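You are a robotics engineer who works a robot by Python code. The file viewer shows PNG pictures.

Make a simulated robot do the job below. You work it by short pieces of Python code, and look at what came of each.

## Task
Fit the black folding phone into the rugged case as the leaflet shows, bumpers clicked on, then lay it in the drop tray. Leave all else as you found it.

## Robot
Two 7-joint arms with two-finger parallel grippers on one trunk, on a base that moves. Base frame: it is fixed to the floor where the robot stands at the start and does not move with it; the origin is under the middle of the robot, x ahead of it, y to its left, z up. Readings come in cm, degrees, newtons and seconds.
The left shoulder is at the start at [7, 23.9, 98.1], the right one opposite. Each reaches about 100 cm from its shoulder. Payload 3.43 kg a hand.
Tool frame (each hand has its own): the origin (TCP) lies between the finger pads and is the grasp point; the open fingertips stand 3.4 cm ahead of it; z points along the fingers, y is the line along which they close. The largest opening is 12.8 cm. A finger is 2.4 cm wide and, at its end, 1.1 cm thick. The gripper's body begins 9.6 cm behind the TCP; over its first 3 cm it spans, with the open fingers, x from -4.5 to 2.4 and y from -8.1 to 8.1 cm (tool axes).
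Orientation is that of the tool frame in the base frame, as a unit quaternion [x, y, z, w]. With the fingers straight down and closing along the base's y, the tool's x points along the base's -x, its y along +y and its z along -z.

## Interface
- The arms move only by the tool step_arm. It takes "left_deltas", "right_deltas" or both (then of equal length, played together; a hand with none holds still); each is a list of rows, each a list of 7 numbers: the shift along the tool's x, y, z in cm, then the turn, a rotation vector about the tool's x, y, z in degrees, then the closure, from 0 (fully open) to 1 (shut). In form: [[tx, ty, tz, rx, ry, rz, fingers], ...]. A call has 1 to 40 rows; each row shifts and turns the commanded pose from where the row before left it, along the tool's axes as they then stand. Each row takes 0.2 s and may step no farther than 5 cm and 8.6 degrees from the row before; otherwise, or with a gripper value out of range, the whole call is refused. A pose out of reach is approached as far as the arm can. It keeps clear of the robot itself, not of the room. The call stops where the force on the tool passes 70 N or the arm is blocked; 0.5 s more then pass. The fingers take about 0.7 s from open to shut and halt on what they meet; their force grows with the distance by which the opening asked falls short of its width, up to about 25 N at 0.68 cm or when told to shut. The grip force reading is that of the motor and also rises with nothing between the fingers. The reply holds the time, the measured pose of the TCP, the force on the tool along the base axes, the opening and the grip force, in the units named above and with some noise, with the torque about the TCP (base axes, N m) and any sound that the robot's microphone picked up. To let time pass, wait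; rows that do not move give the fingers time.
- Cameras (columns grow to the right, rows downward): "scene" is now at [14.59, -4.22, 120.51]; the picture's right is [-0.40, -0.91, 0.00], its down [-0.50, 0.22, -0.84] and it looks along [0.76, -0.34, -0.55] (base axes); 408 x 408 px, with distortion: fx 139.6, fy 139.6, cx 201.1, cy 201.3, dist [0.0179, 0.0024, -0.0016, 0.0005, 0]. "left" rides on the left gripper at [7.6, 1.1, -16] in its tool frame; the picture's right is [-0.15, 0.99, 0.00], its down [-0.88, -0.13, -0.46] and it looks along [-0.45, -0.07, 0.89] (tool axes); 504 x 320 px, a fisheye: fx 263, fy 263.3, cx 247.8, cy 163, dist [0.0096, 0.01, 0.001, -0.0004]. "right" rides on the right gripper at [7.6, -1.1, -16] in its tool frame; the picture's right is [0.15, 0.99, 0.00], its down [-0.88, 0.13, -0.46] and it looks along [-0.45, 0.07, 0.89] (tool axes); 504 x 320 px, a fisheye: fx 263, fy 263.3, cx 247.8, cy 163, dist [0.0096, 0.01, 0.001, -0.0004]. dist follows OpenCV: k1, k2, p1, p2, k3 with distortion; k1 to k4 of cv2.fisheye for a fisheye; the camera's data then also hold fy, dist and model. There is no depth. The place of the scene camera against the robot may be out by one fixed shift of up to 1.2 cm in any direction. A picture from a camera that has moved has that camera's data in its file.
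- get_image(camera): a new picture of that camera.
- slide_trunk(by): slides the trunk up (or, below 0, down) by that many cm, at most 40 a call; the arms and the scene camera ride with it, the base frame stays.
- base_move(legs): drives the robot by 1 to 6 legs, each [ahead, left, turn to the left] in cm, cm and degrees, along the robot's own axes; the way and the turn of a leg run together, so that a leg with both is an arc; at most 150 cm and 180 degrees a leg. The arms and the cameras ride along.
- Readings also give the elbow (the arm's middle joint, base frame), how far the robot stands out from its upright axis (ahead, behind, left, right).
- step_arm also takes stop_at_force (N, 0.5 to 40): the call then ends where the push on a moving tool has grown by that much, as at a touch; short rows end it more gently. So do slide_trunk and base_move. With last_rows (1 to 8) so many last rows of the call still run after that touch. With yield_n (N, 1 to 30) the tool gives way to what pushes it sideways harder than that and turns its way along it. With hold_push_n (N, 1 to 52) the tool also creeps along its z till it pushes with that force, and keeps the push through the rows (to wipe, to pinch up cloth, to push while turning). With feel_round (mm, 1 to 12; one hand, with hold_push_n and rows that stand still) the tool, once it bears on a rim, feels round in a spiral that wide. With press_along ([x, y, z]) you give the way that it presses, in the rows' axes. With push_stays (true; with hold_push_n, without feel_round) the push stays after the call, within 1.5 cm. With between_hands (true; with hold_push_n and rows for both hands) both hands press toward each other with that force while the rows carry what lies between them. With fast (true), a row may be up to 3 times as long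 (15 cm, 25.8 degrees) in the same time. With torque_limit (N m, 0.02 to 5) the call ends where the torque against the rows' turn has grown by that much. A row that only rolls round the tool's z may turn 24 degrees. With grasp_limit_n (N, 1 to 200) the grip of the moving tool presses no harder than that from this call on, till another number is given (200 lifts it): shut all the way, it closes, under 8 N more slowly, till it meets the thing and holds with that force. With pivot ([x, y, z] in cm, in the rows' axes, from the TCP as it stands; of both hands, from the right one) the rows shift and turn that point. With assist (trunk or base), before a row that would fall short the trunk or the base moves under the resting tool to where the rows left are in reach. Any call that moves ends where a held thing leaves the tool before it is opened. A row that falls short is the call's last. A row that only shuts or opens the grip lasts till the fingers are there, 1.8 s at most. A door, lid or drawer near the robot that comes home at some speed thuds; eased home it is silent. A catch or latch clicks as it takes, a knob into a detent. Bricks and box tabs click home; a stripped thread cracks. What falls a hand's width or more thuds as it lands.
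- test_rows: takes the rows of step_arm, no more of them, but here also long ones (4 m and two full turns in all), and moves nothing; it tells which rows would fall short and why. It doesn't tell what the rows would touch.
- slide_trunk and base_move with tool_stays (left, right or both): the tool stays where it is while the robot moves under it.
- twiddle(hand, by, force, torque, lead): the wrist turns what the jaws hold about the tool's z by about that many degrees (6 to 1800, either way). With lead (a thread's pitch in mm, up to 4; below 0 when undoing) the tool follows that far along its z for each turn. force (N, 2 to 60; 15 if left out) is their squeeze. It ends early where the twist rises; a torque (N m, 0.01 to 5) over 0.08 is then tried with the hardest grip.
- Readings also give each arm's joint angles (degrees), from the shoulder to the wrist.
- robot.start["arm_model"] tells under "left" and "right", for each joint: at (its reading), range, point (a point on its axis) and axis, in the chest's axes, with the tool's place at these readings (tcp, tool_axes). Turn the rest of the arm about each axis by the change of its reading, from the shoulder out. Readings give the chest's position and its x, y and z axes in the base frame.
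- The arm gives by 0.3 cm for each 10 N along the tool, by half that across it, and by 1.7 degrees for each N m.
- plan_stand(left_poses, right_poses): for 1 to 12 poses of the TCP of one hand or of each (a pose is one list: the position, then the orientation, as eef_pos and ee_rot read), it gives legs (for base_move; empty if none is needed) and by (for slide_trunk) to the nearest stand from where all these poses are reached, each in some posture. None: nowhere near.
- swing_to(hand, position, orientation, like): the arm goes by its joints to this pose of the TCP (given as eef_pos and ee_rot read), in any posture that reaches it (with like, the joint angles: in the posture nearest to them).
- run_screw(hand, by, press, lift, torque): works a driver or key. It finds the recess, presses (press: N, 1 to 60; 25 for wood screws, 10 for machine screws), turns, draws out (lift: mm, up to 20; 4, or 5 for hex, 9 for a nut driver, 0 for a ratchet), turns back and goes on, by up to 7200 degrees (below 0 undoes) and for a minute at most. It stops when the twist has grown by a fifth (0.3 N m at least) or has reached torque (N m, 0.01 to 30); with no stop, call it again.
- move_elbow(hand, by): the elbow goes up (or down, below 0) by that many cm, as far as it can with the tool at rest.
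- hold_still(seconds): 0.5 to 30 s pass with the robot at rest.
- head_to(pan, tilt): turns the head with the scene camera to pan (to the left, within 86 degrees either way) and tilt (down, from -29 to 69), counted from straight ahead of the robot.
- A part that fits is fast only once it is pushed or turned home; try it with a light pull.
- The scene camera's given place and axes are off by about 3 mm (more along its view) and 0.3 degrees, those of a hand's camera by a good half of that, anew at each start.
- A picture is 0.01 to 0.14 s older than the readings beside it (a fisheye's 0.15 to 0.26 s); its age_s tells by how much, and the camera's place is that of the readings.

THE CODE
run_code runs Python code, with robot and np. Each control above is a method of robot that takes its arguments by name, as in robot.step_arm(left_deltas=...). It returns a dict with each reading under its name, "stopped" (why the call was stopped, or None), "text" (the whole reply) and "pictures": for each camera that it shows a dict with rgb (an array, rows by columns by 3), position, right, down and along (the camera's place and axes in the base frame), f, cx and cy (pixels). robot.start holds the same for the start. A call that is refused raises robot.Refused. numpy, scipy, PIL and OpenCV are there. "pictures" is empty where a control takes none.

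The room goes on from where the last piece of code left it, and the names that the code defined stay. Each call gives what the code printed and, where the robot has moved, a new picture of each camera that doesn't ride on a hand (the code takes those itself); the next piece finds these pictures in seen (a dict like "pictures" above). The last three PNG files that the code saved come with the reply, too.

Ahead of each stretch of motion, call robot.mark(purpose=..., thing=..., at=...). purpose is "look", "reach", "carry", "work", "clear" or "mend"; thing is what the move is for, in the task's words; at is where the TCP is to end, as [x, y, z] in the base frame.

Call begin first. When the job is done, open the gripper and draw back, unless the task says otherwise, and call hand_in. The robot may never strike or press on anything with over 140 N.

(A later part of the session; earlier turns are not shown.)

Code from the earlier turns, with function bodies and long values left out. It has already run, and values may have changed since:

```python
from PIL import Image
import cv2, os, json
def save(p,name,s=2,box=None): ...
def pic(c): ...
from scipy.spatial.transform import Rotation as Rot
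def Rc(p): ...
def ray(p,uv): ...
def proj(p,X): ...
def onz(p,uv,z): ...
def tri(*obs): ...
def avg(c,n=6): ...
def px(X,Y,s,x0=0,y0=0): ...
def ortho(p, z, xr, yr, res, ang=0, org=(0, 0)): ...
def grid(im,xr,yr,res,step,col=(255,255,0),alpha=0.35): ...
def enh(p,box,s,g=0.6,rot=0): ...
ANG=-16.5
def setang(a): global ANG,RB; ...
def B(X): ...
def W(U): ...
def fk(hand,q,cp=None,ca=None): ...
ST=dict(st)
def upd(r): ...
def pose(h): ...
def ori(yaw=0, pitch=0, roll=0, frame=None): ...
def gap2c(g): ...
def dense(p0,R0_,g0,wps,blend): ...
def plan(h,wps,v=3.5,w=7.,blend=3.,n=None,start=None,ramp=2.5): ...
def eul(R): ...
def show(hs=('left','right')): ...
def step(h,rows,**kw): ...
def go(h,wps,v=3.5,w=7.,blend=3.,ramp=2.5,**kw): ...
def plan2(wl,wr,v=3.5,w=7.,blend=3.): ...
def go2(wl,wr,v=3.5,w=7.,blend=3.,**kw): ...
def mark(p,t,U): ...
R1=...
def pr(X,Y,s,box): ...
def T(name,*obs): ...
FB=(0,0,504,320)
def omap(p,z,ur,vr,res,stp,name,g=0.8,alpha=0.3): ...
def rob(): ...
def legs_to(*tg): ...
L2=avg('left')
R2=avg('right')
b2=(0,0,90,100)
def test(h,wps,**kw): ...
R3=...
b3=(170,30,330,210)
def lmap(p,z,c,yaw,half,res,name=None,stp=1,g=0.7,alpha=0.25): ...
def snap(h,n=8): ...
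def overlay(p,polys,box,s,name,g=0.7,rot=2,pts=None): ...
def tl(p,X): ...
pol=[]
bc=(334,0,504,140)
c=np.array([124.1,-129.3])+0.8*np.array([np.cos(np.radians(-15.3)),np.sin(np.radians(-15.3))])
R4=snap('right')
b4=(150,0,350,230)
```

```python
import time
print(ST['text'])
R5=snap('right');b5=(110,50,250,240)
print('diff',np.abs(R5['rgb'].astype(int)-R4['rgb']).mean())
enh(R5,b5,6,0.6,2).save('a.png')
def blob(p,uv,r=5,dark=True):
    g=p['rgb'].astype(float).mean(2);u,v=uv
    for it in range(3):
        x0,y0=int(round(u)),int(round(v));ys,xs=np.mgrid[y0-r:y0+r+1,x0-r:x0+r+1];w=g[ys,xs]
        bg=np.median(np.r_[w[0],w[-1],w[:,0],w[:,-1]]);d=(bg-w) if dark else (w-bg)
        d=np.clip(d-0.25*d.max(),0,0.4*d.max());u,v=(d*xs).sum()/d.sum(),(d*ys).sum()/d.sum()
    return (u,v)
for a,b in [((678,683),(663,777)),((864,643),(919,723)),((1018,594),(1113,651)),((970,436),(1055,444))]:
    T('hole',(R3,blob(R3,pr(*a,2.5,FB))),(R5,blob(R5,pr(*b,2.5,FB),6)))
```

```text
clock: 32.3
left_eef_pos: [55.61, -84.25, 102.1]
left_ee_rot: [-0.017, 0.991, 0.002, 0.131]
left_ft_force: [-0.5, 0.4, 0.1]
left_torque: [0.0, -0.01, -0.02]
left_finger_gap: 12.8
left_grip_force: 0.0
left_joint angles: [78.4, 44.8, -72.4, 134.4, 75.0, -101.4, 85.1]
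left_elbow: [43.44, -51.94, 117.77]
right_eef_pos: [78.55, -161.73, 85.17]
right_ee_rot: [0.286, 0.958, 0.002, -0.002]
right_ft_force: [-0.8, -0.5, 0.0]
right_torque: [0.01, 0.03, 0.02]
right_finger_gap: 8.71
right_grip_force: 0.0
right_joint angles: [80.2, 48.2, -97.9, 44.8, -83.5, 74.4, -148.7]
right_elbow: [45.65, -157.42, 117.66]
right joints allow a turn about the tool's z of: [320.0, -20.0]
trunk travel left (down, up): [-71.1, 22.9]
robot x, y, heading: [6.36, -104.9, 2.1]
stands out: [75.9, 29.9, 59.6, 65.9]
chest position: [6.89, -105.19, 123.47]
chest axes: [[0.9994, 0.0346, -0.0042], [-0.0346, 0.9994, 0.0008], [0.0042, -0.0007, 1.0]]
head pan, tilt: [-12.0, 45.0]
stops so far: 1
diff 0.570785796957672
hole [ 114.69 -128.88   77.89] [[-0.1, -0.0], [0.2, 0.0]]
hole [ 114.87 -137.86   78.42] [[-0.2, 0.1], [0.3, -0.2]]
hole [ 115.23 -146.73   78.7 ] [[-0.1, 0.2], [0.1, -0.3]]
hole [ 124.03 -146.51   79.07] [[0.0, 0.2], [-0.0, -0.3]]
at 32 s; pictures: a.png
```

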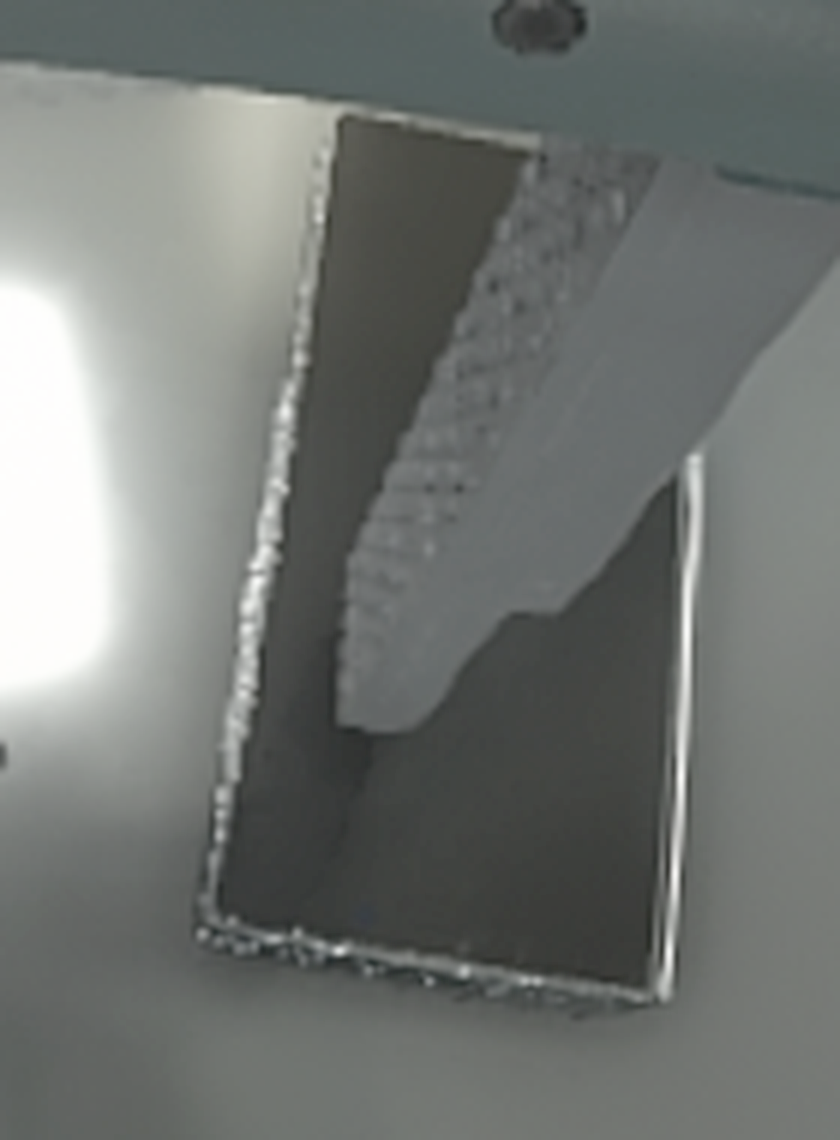

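```python
for z in (80.5,81,81.5):
    C=np.array([B(onz(R3,pr(*q,6,b3),z)) for q in [(429,153),(717,178),(323,796),(664,840)]])
    D=np.array([B(onz(R5,pr(*q,6,b5),z)) for q in [(339,115),(219,917),(651,988)]]);d=D[0]-D[1]
    print(z,'old',C.mean(0),np.linalg.norm(C[0]-C[2]),np.linalg.norm(C[2]-C[3]),'new',(D[0]+D[2])/2,np.degrees(np.arctan2(d[1],d[0])),np.linalg.norm(d),np.linalg.norm(D[1]-D[2]))
for z in (79.5,80):
  for a,b in [((678,683),(663,777)),((864,643),(919,723)),((1018,594),(1113,651)),((970,436),(1055,444))]:
    print(z,B(onz(R3,blob(R3,pr(*a,2.5,FB)),z)),B(onz(R5,blob(R5,pr(*b,2.5,FB),6),z)))
lmap(R5,81.1,(124.5,-135.5),-15.3,(10,9),0.02,'a.png');
```

```text
80.5 old [ 124.37 -129.36   80.5 ] 13.567617103340995 6.180179887889139 new [ 126.27 -136.64   80.5 ] -18.83902107408552 13.63673426865016 6.087791295056472
81 old [ 124.19 -129.31   81.  ] 13.33042100013574 6.072134784954043 new [ 126.05 -136.45   81.  ] -18.839021074085593 13.3065469982228 5.9403871474764545
81.5 old [ 124.01 -129.27   81.5 ] 13.09322489693047 5.964089682018931 new [ 125.84 -136.25   81.5 ] -18.83902107408565 12.976359727795451 5.792982999896392
79.5 [ 114.67 -128.76   79.5 ] [ 114.87 -128.87   79.5 ]
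79.5 [ 114.83 -137.44   79.5 ] [ 115.   -137.45   79.5 ]
79.5 [ 115.17 -146.18   79.5 ] [ 115.32 -146.11   79.5 ]
79.5 [ 123.86 -146.21   79.5 ] [ 123.94 -146.17   79.5 ]
80 [ 114.66 -128.73   80.  ] [ 114.93 -128.86   80.  ]
80 [ 114.82 -137.27   80.  ] [ 115.06 -137.24   80.  ]
80 [ 115.15 -145.86   80.  ] [ 115.37 -145.7    80.  ]
80 [ 123.69 -145.88   80.  ] [ 123.78 -145.76   80.  ]
at 32 s; pictures: a.png
```

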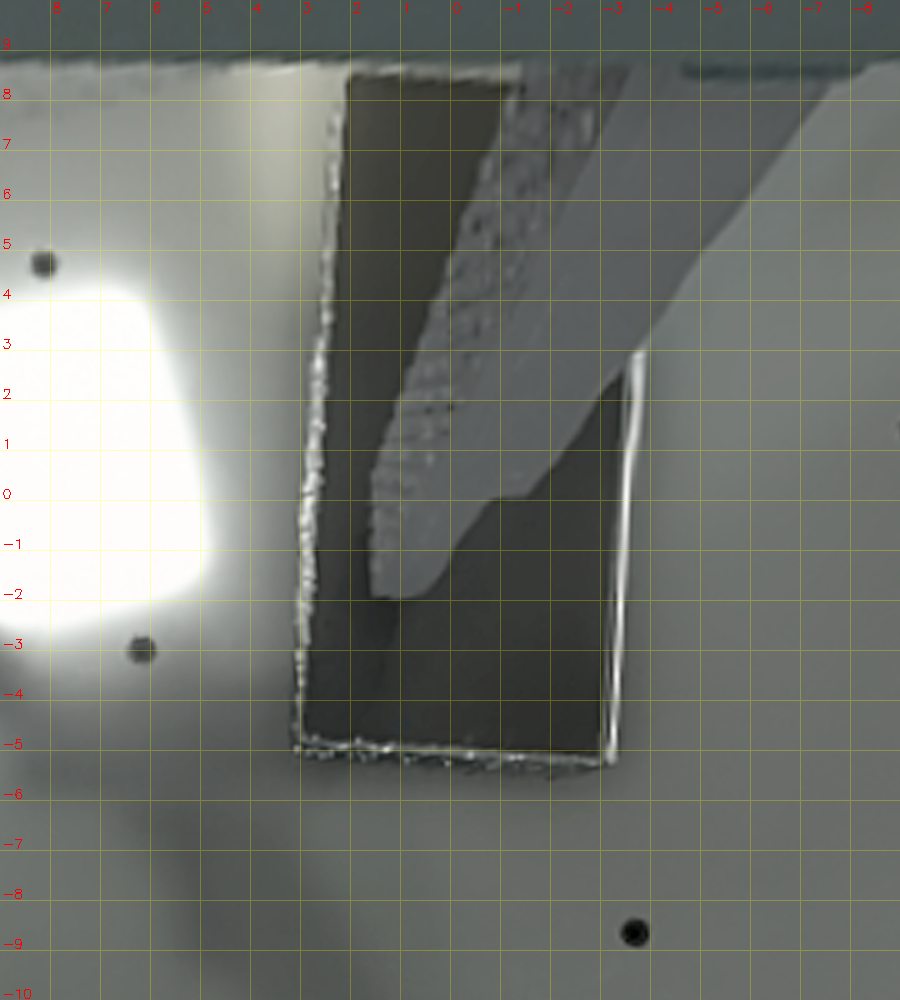

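```python
mark('reach','black folding phone',[126.85,-136.75,83.2])
c0=rob();upd(robot.base_move(legs=legs_to((c0[0]+1.6,c0[1]-7.4,c0[2]))));show(('right',));print(rob())
R6=snap('right');enh(R6,FB,2.5,0.7,2).save('a.png');b6=(180,50,330,240);enh(R6,b6,6,0.6,2).save('b.png')
```

```text
t 34.2 stopped: None
right bench [ 126.47 -136.79   85.29] ypr [-15.15  -0.18   0.19] F [ 0.6  -0.22  0.6 ] T [-0.02  0.06 -0.02] gap 8.71 grip 0.0 elbow [  94.2  -142.66  117.47] q [80.2, 48.2, -97.9, 44.8, -83.4, 74.4, -148.7]
  > stops so far: 1
[  40.5 -105.1   20.3]
at 34 s; pictures: scene, a.png, b.png
```

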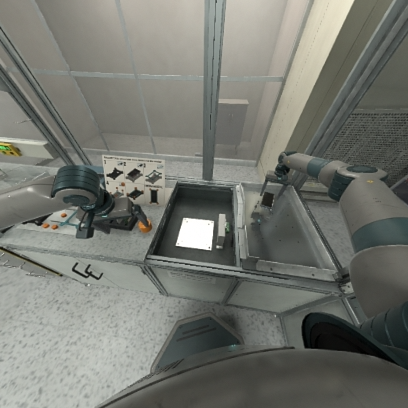

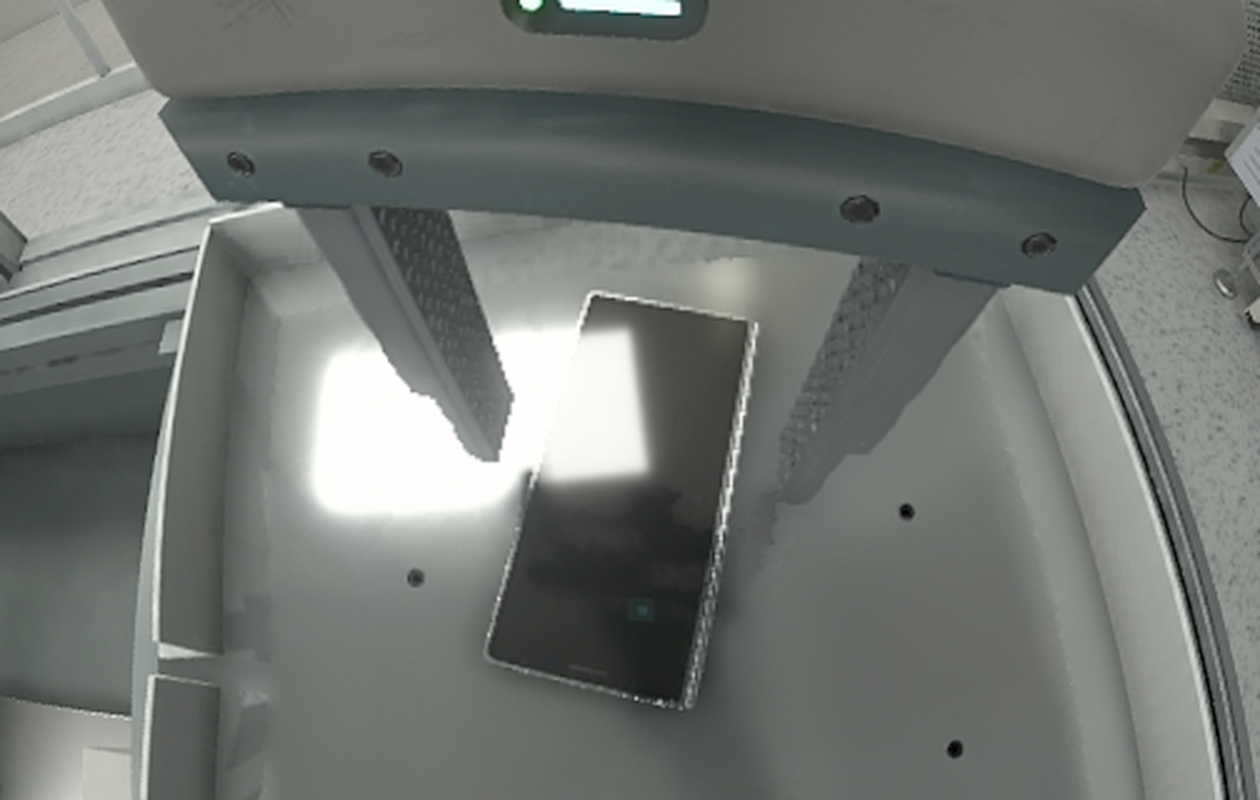

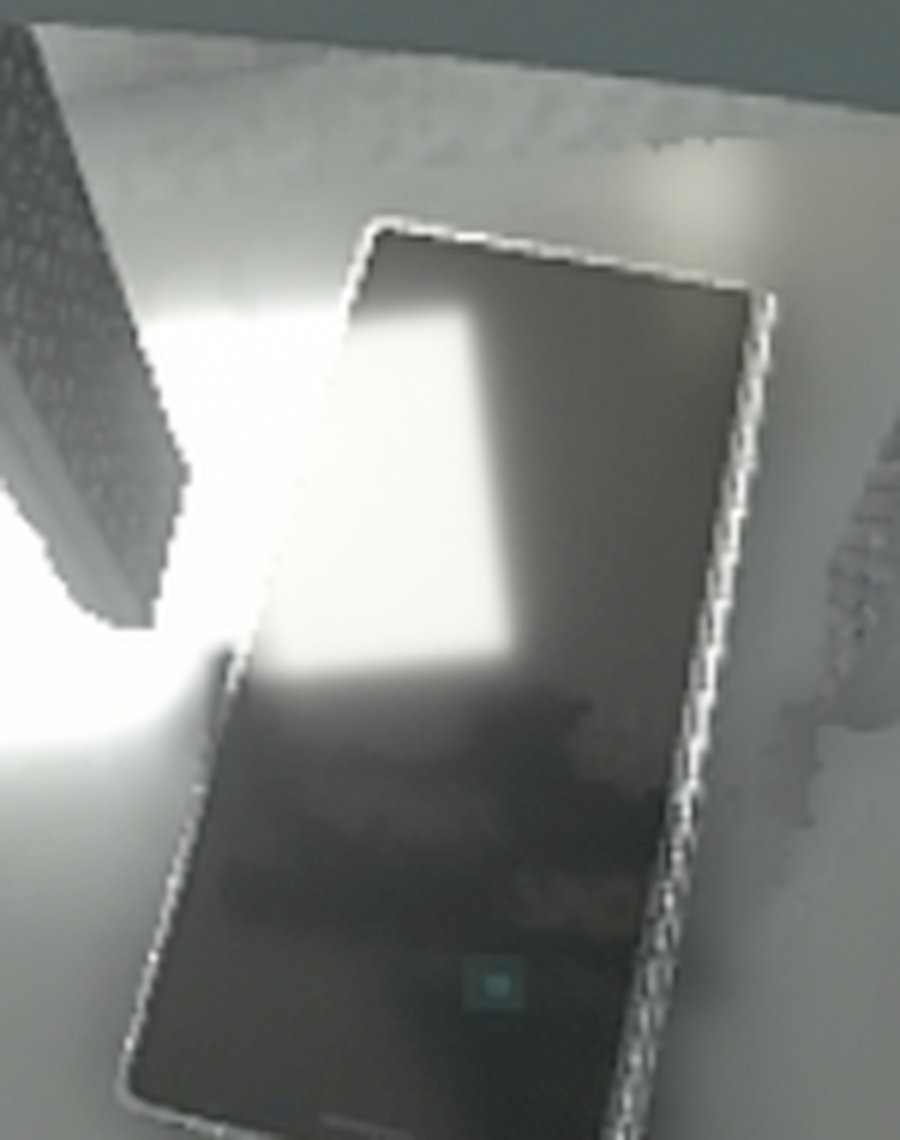

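```python
T('fl',(R5,pr(339,115,6,b5)),(R6,pr(377,230,6,b6)))
T('nl',(R5,pr(219,917,6,b5)),(R6,pr(129,1092,6,b6)))
for a,b in [((629,515),(416,578)),((1055,444),(907,511)),((1113,651),(955,749))]:
    T('hole',(R5,blob(R5,pr(*a,2.5,FB),6)),(R6,blob(R6,pr(*b,2.5,FB),6)))
lmap(R6,80.9,(126.1,-136.5),-18.8,(8,6),0.015,'a.png');
```

```text
fl [ 133.37 -135.8    80.97] [[0.0, 0.2], [-0.0, -0.2]]
nl [ 120.76 -131.5    80.91] [[0.1, 0.3], [-0.1, -0.3]]
hole [ 123.6  -128.82   79.71] [[0.1, 0.4], [-0.1, -0.4]]
hole [ 123.95 -146.17   79.49] [[0.0, 0.1], [-0.0, -0.2]]
hole [ 115.32 -146.15   79.45] [[0.0, 0.0], [-0.0, -0.1]]
at 34 s; pictures: a.png
```

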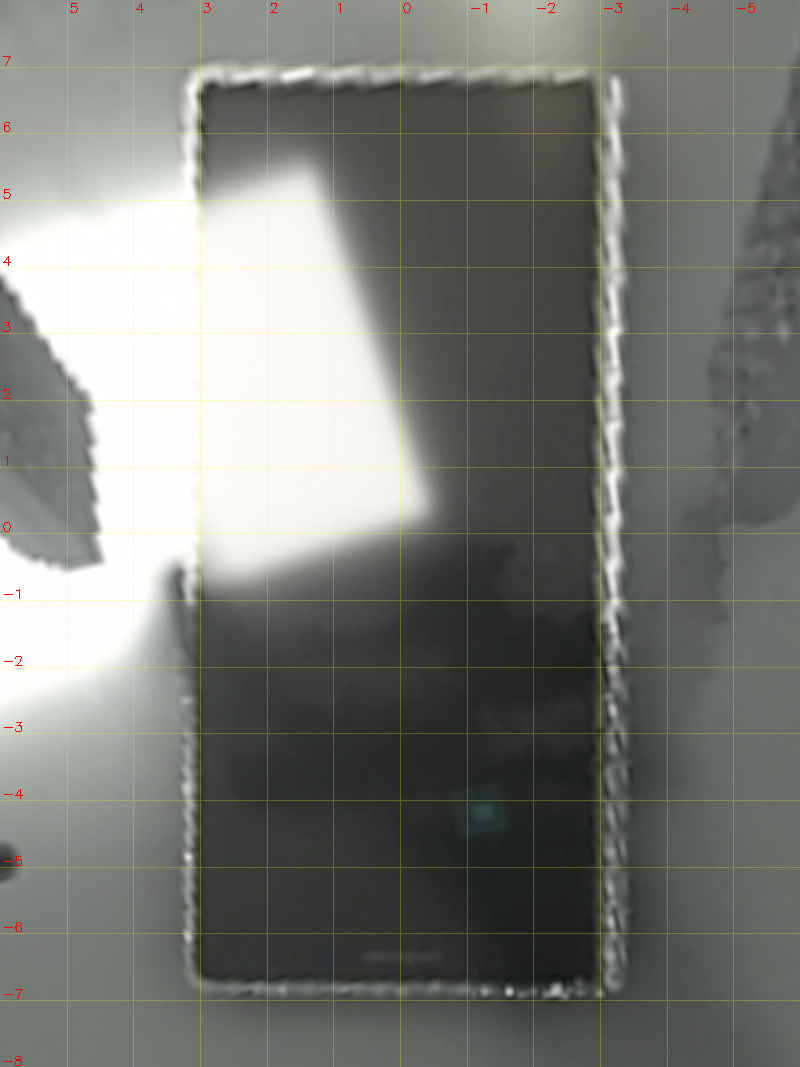

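```python
c=np.array([126.1,-136.55])+0.8*np.array([np.cos(np.radians(-18.7)),np.sin(np.radians(-18.7))])
wps=[(W([*c,84.5]),ori(-18.7)),(W([*c,83.15]),ori(-18.7))]
def grip(h,c,n=1,**kw): return step(h,[[0,0,0,0,0,0,float(c)]]*n,**kw)
if test('right',wps,v=0.6,w=2.5,ramp=1):
    go('right',wps,v=0.6,w=2.5,ramp=1,stop_at_force=4)
    R7=snap('right',3);lmap(R7,80.94,(126.1,-136.55),-18.7,(8,6),0.02,'a.png')
    if ST['stopped'] is None:
        grip('right',1)
        R8=snap('right');lmap(R8,80.94,(126.1,-136.55),-18.7,(8,6),0.02,'b.png')
```

```text
5 every row is in reach
t 35.7 stopped: None
right bench [ 126.67 -136.82   82.99] ypr [-18.52   0.14  -0.07] F [-0.03 -0.22 -1.1 ] T [-0.03 -0.02  0.03] gap 8.71 grip 0.0 elbow [  94.12 -141.48  116.38] q [78.1, 46.5, -97.7, 41.6, -83.3, 72.6, -146.6]
  > right joints allow a turn about the tool's z of: [320.0, -20.0]
  > stops so far: 1
t 36.6 stopped: None
right bench [ 126.72 -136.84   83.  ] ypr [-18.52   0.11   0.04] F [ 0.03 -0.1  -0.1 ] T [ 0.08 -0.01 -0.05] gap 6.78 grip 25.1 elbow [  94.29 -141.92  116.54] q [78.1, 46.4, -97.7, 41.2, -83.2, 72.7, -146.8]
  > left_mean force: [0.1, 0.1, -0.12]
  > right_mean force: [-0.28, 0.0, 0.21]
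  > right joints allow a turn about the tool's z of: [320.0, -20.0]
  > stops so far: 1
at 37 s; pictures: scene, a.png, b.png
```

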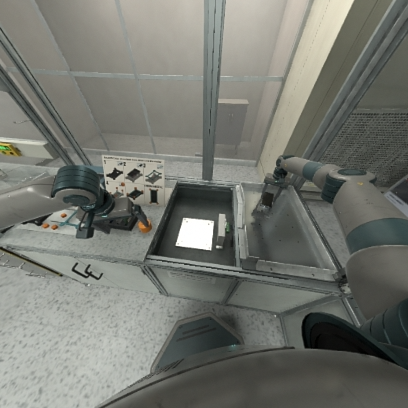

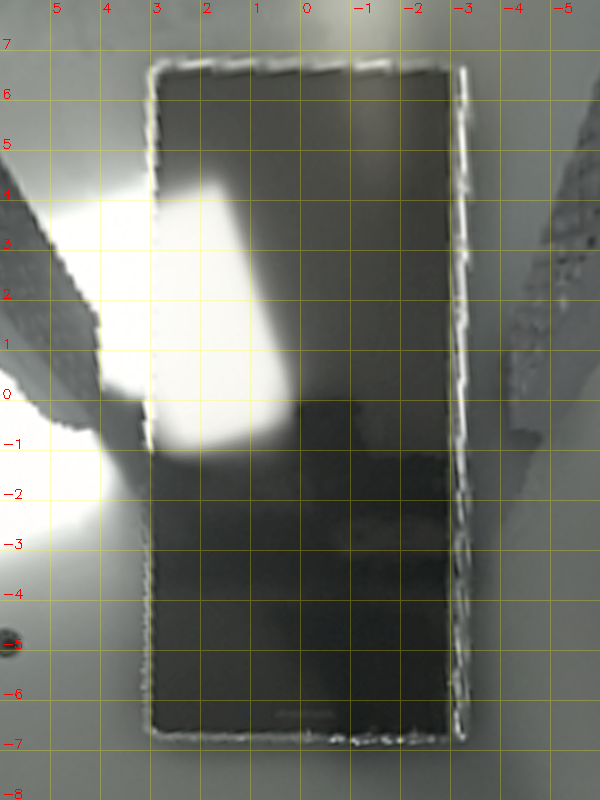

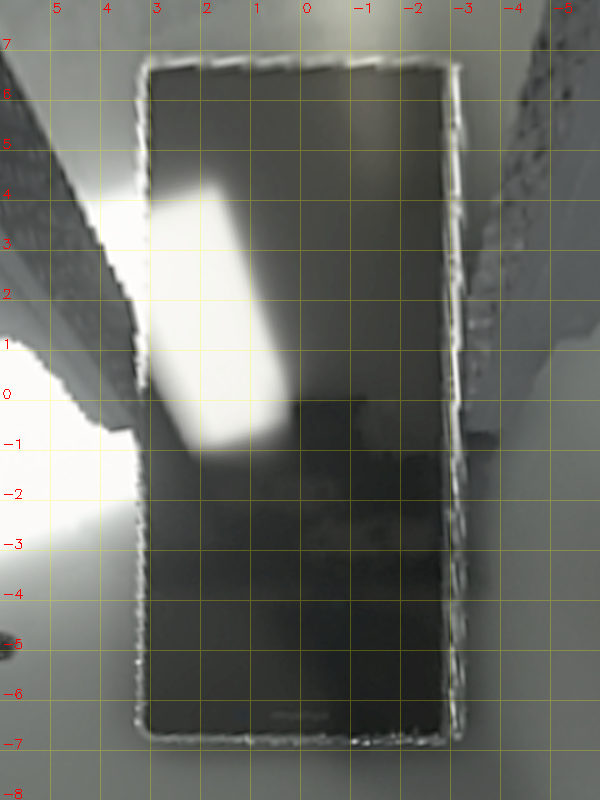

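```python
def RF():
    x,y,h=ST['robot x, y, heading'];return np.array([x,y,0.]),Rot.from_euler('z',h,degrees=True).as_matrix()
def sim(h,rows,every=3,q0=None,chest=None):
    q=np.array(q0 if q0 is not None else ST[h+'_joint angles'],float);cp,ca=chest if chest else (np.array(ST['chest position']),ST['chest axes'])
    P,R,_,_=fk(h,q,cp,ca);R=Rot.from_matrix(R).as_matrix()
    for i,r_ in enumerate(rows):
        P=P+R@np.array(r_[:3]);R=R@Rot.from_rotvec(np.radians(r_[3:6])).as_matrix()
        for it in range(6):
            p,A,pts,axs=fk(h,q,cp,ca);J=np.r_[np.cross(axs,p-pts).T/100,axs.T]
            e=np.r_[(P-p)/100,Rot.from_matrix(R@A.T).as_rotvec()]
            q+=np.degrees(J.T@np.linalg.solve(J@J.T+1e-5*np.eye(6),e))
        if i%every==0 or i==len(rows)-1: print(i,'tcp',B(p),'elbow',B(pts[3]),'wrist',B(pts[5]),'q',q.round())
    return q
o,F=RF();p0,Rg=pose('right');GRASP_PH=(p0.copy(),Rg.copy())
Pc=o+F@np.array([55,-11,96]);Rc_=ori(-155,0,-62,F)
wps=[(p0+[0,0,8],Rg),(Pc,Rc_)]
test('right',wps);q=sim('right',plan('right',wps))
Lp=pic('left')
cor=Pc+np.array([[0.8+a*7,b*3.4,3.4] for a in(1,-1) for b in(1,-1)])@Rc_.T
print((np.array([504,320])-proj(Lp,cor))*2.5)
rows=plan('right',[(o+F@np.array([52,-20,104]),ori(-215,0,0,F))],start=(Pc,Rc_));sim('right',rows,q0=q)
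```

```text
23 every row is in reach
0 tcp [ 126.54 -136.91   84.24] elbow [  94.21 -142.02  116.95] wrist [ 126.36 -136.85  107.83] q [  79.   47.  -98.   42.  -83.   73. -146.]
3 tcp [ 125.44 -135.49   91.55] elbow [  93.95 -143.65  120.99] wrist [ 126.18 -135.25  115.12] q [  86.   49.  -99.   50.  -84.   81. -138.]
6 tcp [ 120.52 -128.97   92.47] elbow [  95.15 -140.89  121.3 ] wrist [ 126.1  -128.6   115.39] q [  87.   45. -100.   53.  -79.   92. -114.]
9 tcp [ 115.49 -122.31   93.25] elbow [  95.97 -138.5   120.75] wrist [ 125.52 -123.25  114.58] q [ 86.  42. -99.  55. -70.  99. -91.]
12 tcp [ 110.47 -115.66   94.02] elbow [  96.22 -137.37  119.68] wrist [ 123.95 -119.18  113.06] q [ 84.  41. -97.  59. -59. 101. -67.]
15 tcp [ 105.44 -109.     94.8 ] elbow [  96.   -137.66  118.37] wrist [ 120.97 -116.04  111.11] q [ 82.  41. -95.  67. -48.  95. -43.]
18 tcp [ 100.42 -102.35   95.58] elbow [  95.45 -138.79  117.07] wrist [ 116.3  -113.38  109.09] q [ 79.  42. -95.  78. -39.  82. -21.]
21 tcp [ 96.15 -96.69  96.24] elbow [  94.97 -139.68  116.09] wrist [ 110.97 -111.12  107.58] q [ 78.  43. -95.  88. -34.  65.  -4.]
22 tcp [ 95.81 -96.25  96.29] elbow [  94.94 -139.73  116.02] wrist [ 110.5  -110.93  107.48] q [ 77.  43. -95.  89. -34.  64.  -2.]
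[[1024.93  322.23]
 [1033.85  259.62]
 [1204.18  469.71]
 [1250.39  427.32]]
0 tcp [ 95.81 -96.4   96.42] elbow [  94.91 -140.04  116.44] wrist [ 110.22 -111.11  107.93] q [ 78.  44. -96.  90. -35.  63.  -1.]
3 tcp [ 95.86 -98.33  98.05] elbow [  94.39 -142.82  122.1 ] wrist [ 106.65 -112.47  113.55] q [  89.   48. -104.  101.  -45.   53.   21.]
6 tcp [  95.91 -100.6    99.98] elbow [  93.77 -143.31  129.27] wrist [ 102.5  -112.14  119.47] q [ 103.   48. -115.  111.  -58.   49.   51.]
9 tcp [  95.97 -102.88  101.9 ] elbow [  93.09 -141.1   136.14] wrist [  98.92 -110.01  124.2 ] q [ 116.   44. -124.  117.  -69.   52.   78.]
12 tcp [  96.02 -105.11  103.8 ] elbow [  92.26 -136.97  141.81] wrist [  96.37 -106.69  127.33] q [ 124.   37. -130.  118.  -72.   59.   99.]
14 tcp [  96.03 -105.72  104.31] elbow [  91.99 -135.62  143.1 ] wrist [  95.9  -105.66  127.9 ] q [ 126.   35. -131.  118.  -71.   61.  104.]
at 37 s; pictures: scene
```

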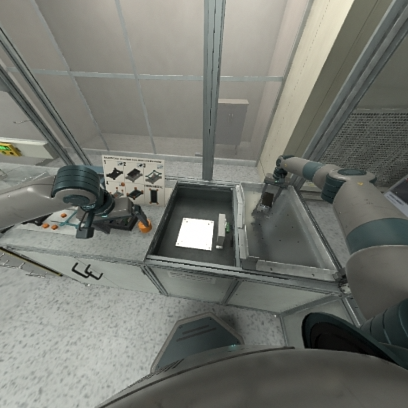

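```python
Pc=o+F@np.array([51.5,-9,94]);Rc_=ori(-155,0,-66,F)
cor=Pc+np.array([[0.8+a*7,b*3.4,3.4] for a in(1,-1) for b in(1,-1)])@Rc_.T
print((np.array([504,320])-proj(Lp,cor))*2.5)
wps=[(p0+[0,0,9],Rg),(Pc,Rc_)]
if test('right',wps):
    mark('carry','black folding phone',[96,-6,84])
    go('right',wps)
    L4=snap('left',10);R9=snap('right')
    enh(L4,FB,2.5,0.7,2).save('a.png');enh(L4,(0,80,130,220),7,0.55,2).save('b.png');enh(R9,FB,2.5,0.7,2).save('c.png')
```

```text
[[1014.06  391.98]
 [1029.65  331.56]
 [1193.64  552.27]
 [1247.92  517.37]]
24 every row is in reach
t 42.5 stopped: None
right bench [ 92.11 -95.55  93.87] ypr [-135.06    0.27  -65.84] F [ 1.08  0.25 -3.3 ] T [-0.07 -0.05  0.  ] gap 6.78 grip 25.5 elbow [  94.65 -140.31  113.85] q [74.0, 44.1, -95.9, 94.1, -32.2, 59.0, -4.7]
  > right joints allow a turn about the tool's z of: [210.0, -190.0]
  > stops so far: 1
at 43 s; pictures: scene, a.png, b.png, c.png
```

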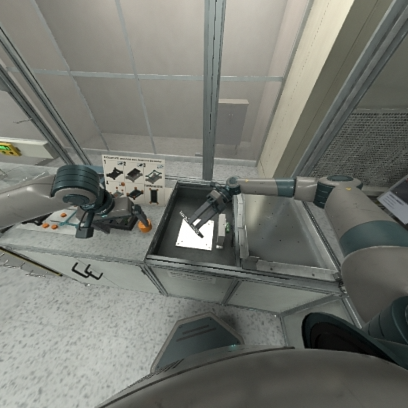

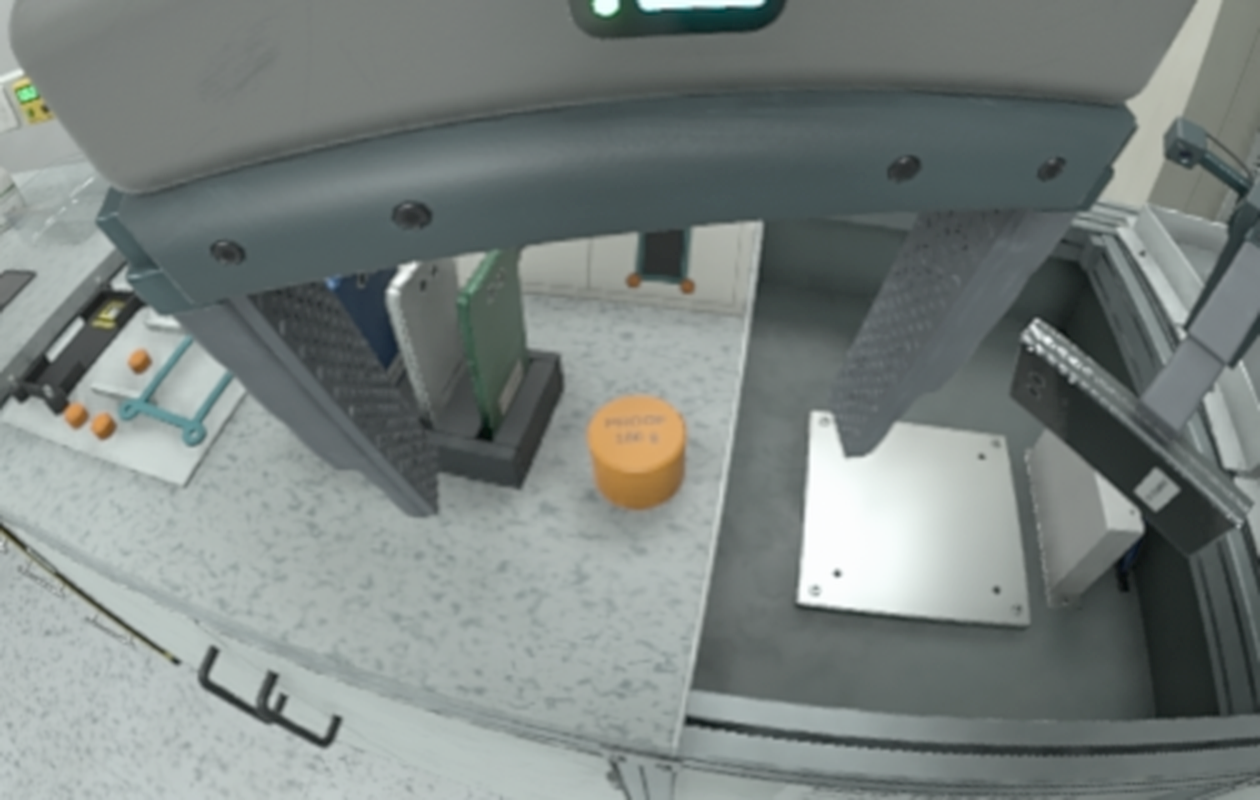

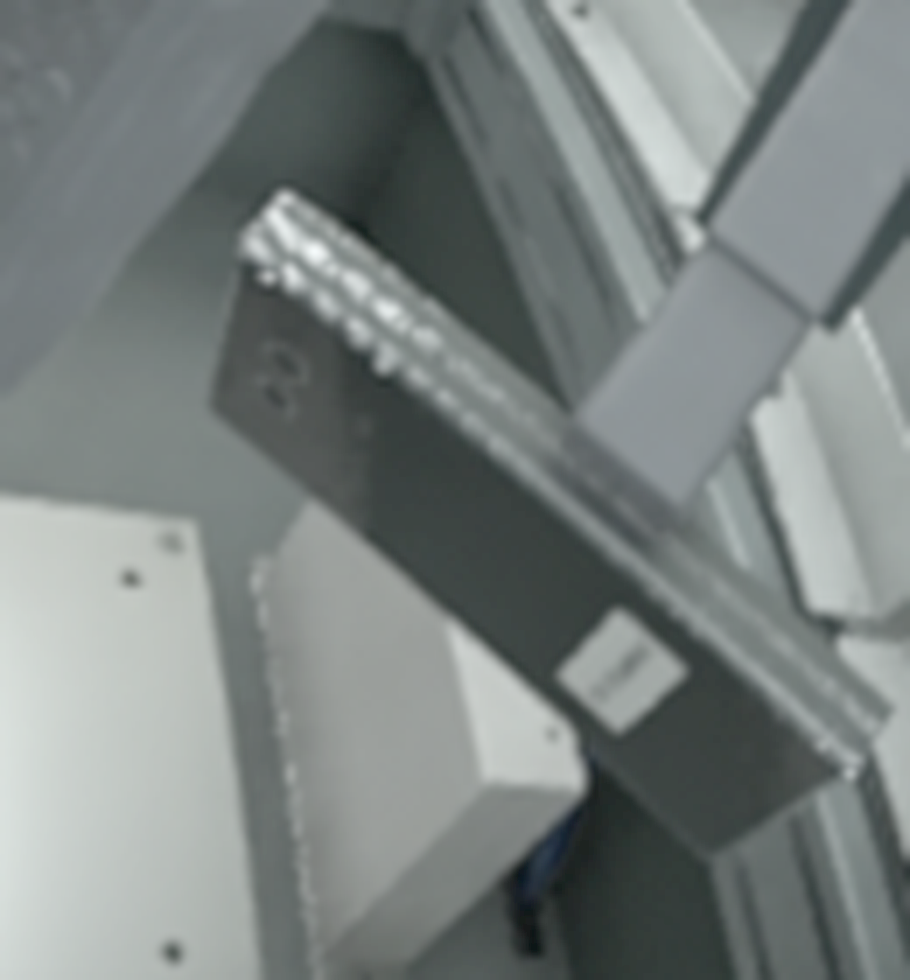

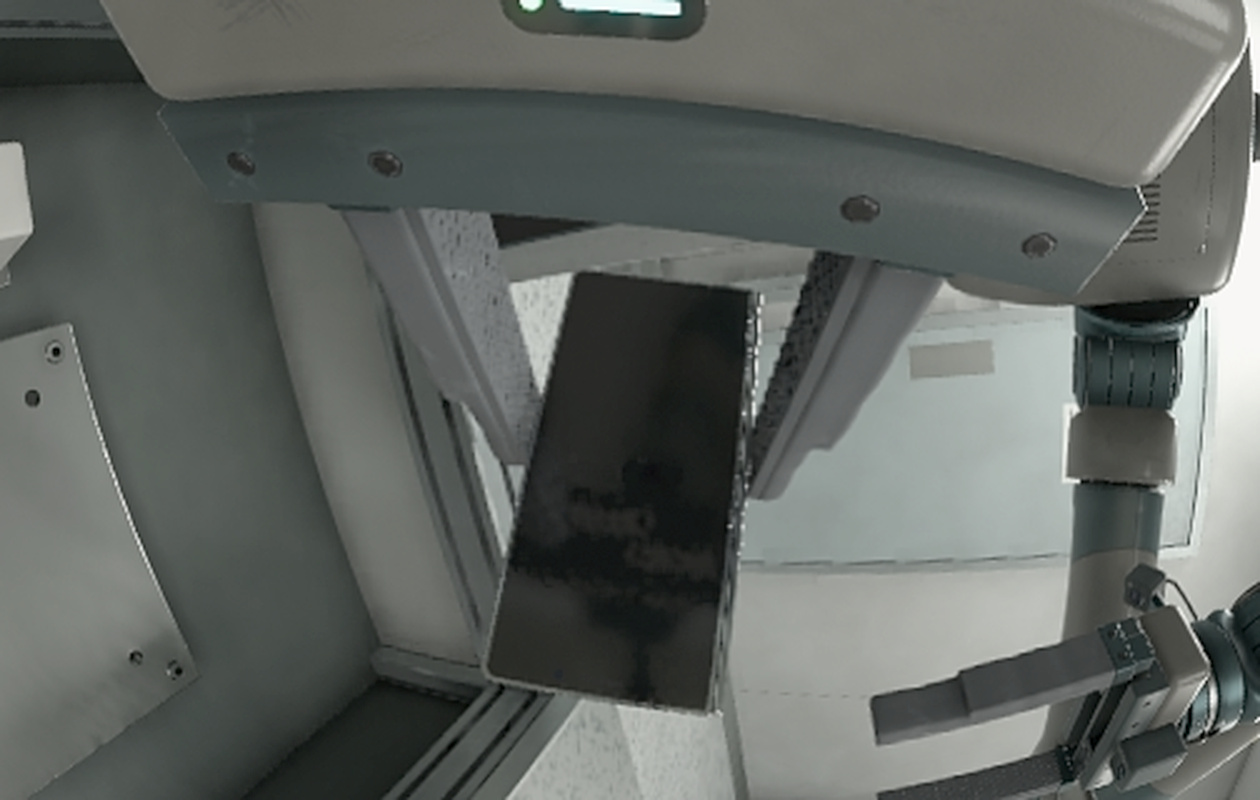

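```python
bl=(0,80,130,220)
def TT(name,ref,*obs):
    X,e=tri(*obs);t=ref['Rt'].T@(X-ref['tcp']);print(name,t,np.array(e).tolist());return t
def boxpoly(c,hx,hy,z,col): return (np.array([[c[0]+a*hx,c[1]+b*hy,z] for a,b in[(1,1),(1,-1),(-1,-1),(-1,1),(1,1)]]),col)
TT('top hinge lens end',R9,(L4,pr(288,190,7,bl)),(R9,pr(712,712,2.5,FB)))
TT('top hinge far end',R9,(L4,pr(892,712,7,bl)),(R9,pr(755,293,2.5,FB)))
pol=[boxpoly((0.8,0),7.0,3.35,2.3,(255,0,0)),boxpoly((0.8,0),7.0,3.35,3.8,(0,255,0))]
pol.append((np.array([[1.2,-4.5,0],[1.2,-4.5,3.4],[-1.2,-4.5,3.4],[-1.2,-4.5,0]]),(0,0,255)))
pol.append((np.array([[1.2,-4.5,3.4],[1.2,-3.4,3.4],[-1.2,-3.4,3.4],[-1.2,-4.5,3.4]]),(0,255,255)))
pol=[(tl(R9,a),b) for a,b in pol]
overlay(L4,pol,bl,7,'a.png',0.55);overlay(R9,pol,(150,10,350,230),5,'b.png',0.55)
```

```text
top hinge lens end [ 7.71 -3.19  2.32] [[-0.7, -0.7], [-0.3, -1.7]]
top hinge far end [-6.33 -3.28  2.62] [[0.3, -0.1], [-0.3, 0.4]]
at 43 s; pictures: a.png, b.png
```

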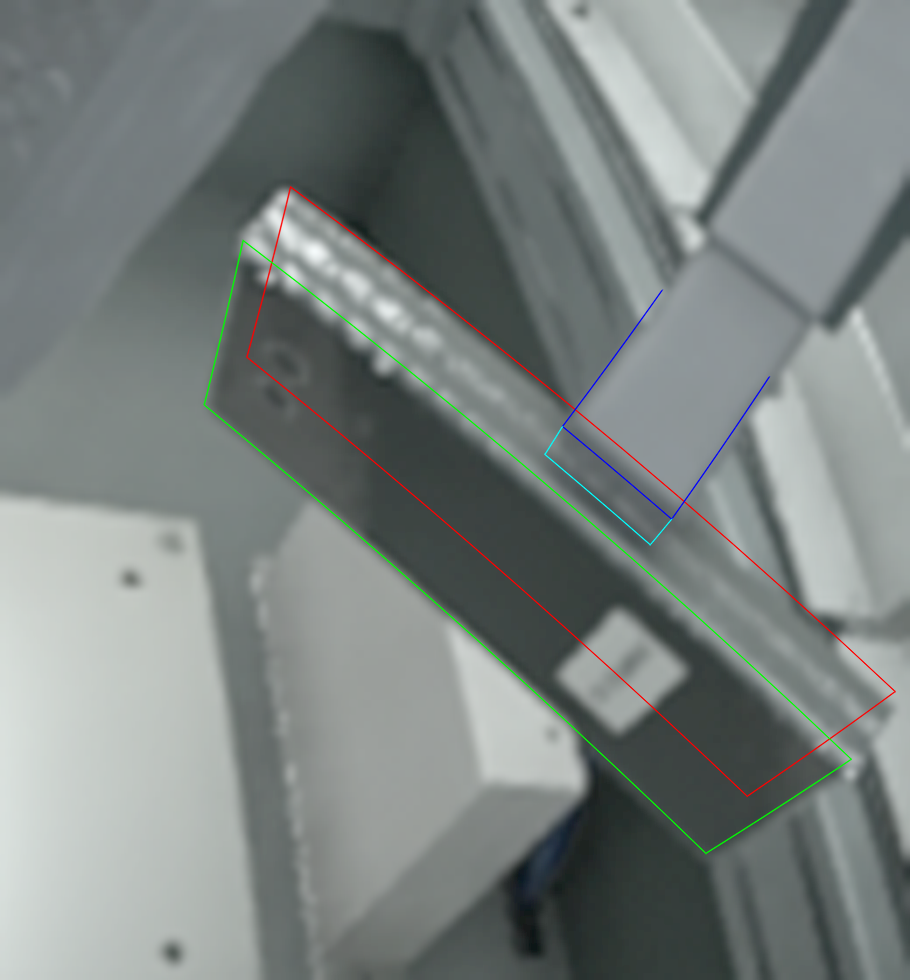

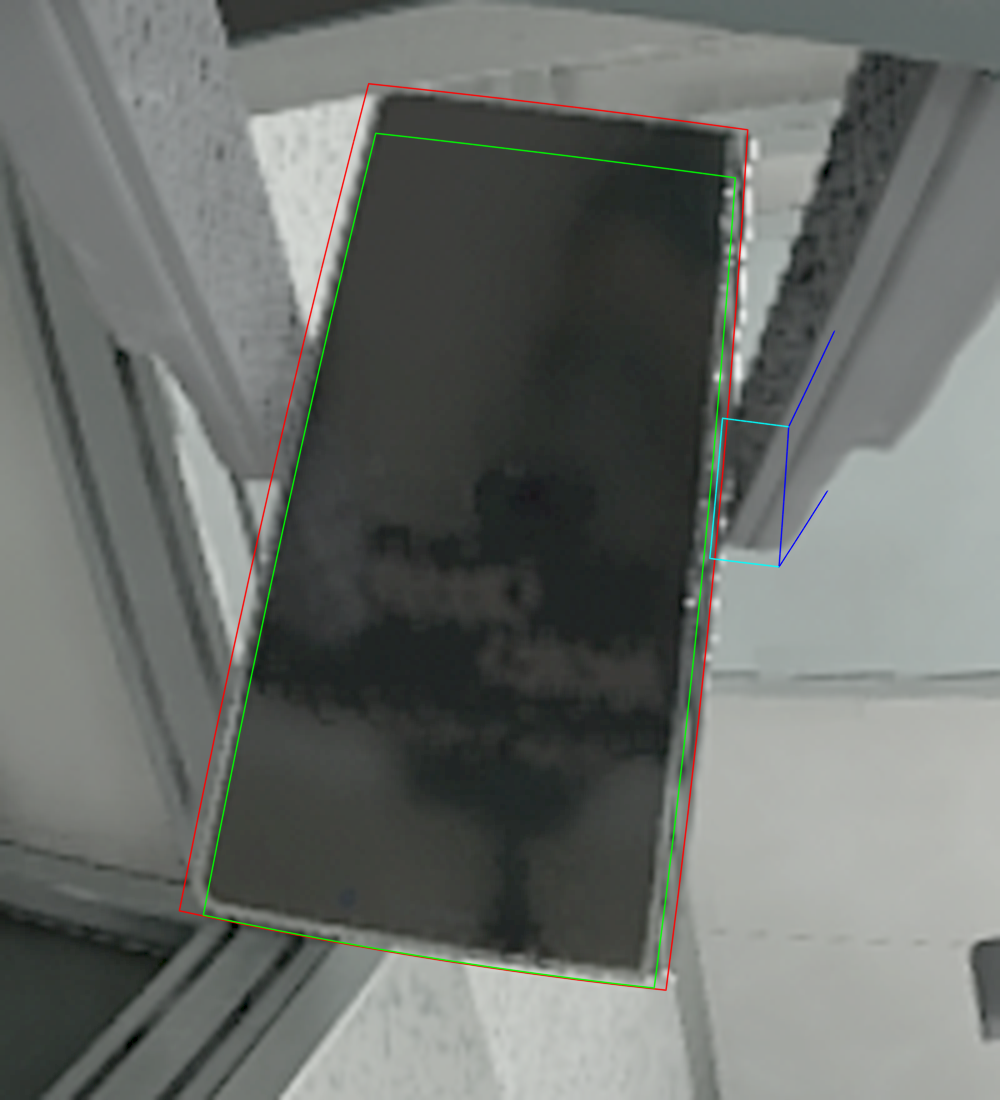

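```python
T('green top near',(R1,pr(767,600,2.5,FB)),(L2,pr(612,293,2.5,FB)))
wps=[(o+F@np.array([52,-18,100]),ori(-215,0,0,F))]
if test('right',wps):
    go('right',wps)
    if ST['stopped'] is None:
        upd(robot.base_move(legs=legs_to((31,-86,35),(33,-33,35))));show();print(rob())
        R10=snap('right');S6=avg('scene');L5=snap('left',4)
        enh(R10,FB,2.5,0.7,0).save('a.png');save(S6,'b.png',3);enh(L5,FB,2.5,0.7,2).save('c.png')
```

```text
green top near [ 92.62 -58.14  95.04] [[0.6, -3.2], [-0.5, 3.1]]
15 every row is in reach
t 46.1 stopped: None
right bench [  95.57 -104.03  100.15] ypr [165.47   0.03  -0.11] F [ 0.22 -0.03 -2.1 ] T [ 0.06 -0.01  0.01] gap 6.77 grip 24.4 elbow [  94.64 -134.85  137.84] q [116.5, 35.1, -124.7, 118.9, -78.9, 63.8, 109.4]
  > right joints allow a turn about the tool's z of: [70.0, -280.0]
  > stops so far: 1
t 50.6 stopped: None
left bench [ 62.43  10.18 102.29] ypr [34.42 15.05 -0.3 ] F [-0.13  0.06 -0.4 ] T [-0.01  0.04 -0.01] gap 12.8 grip 0.0 elbow [ 34.75  31.16 117.94] q [78.4, 44.8, -72.4, 134.4, 75.0, -101.4, 85.2]
right bench [ 85.1  -18.78  99.99] ypr [179.8    0.13  -0.09] F [ 1.39 -0.07 -2.3 ] T [-0.01  0.05  0.  ] gap 6.77 grip 24.4 elbow [ 92.2  -48.7  137.84] q [116.5, 35.1, -124.7, 119.1, -79.0, 63.7, 109.5]
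  > stops so far: 1
[ 32.09 -33.41  34.4 ]
at 51 s; pictures: scene, a.png, b.png, c.png
```

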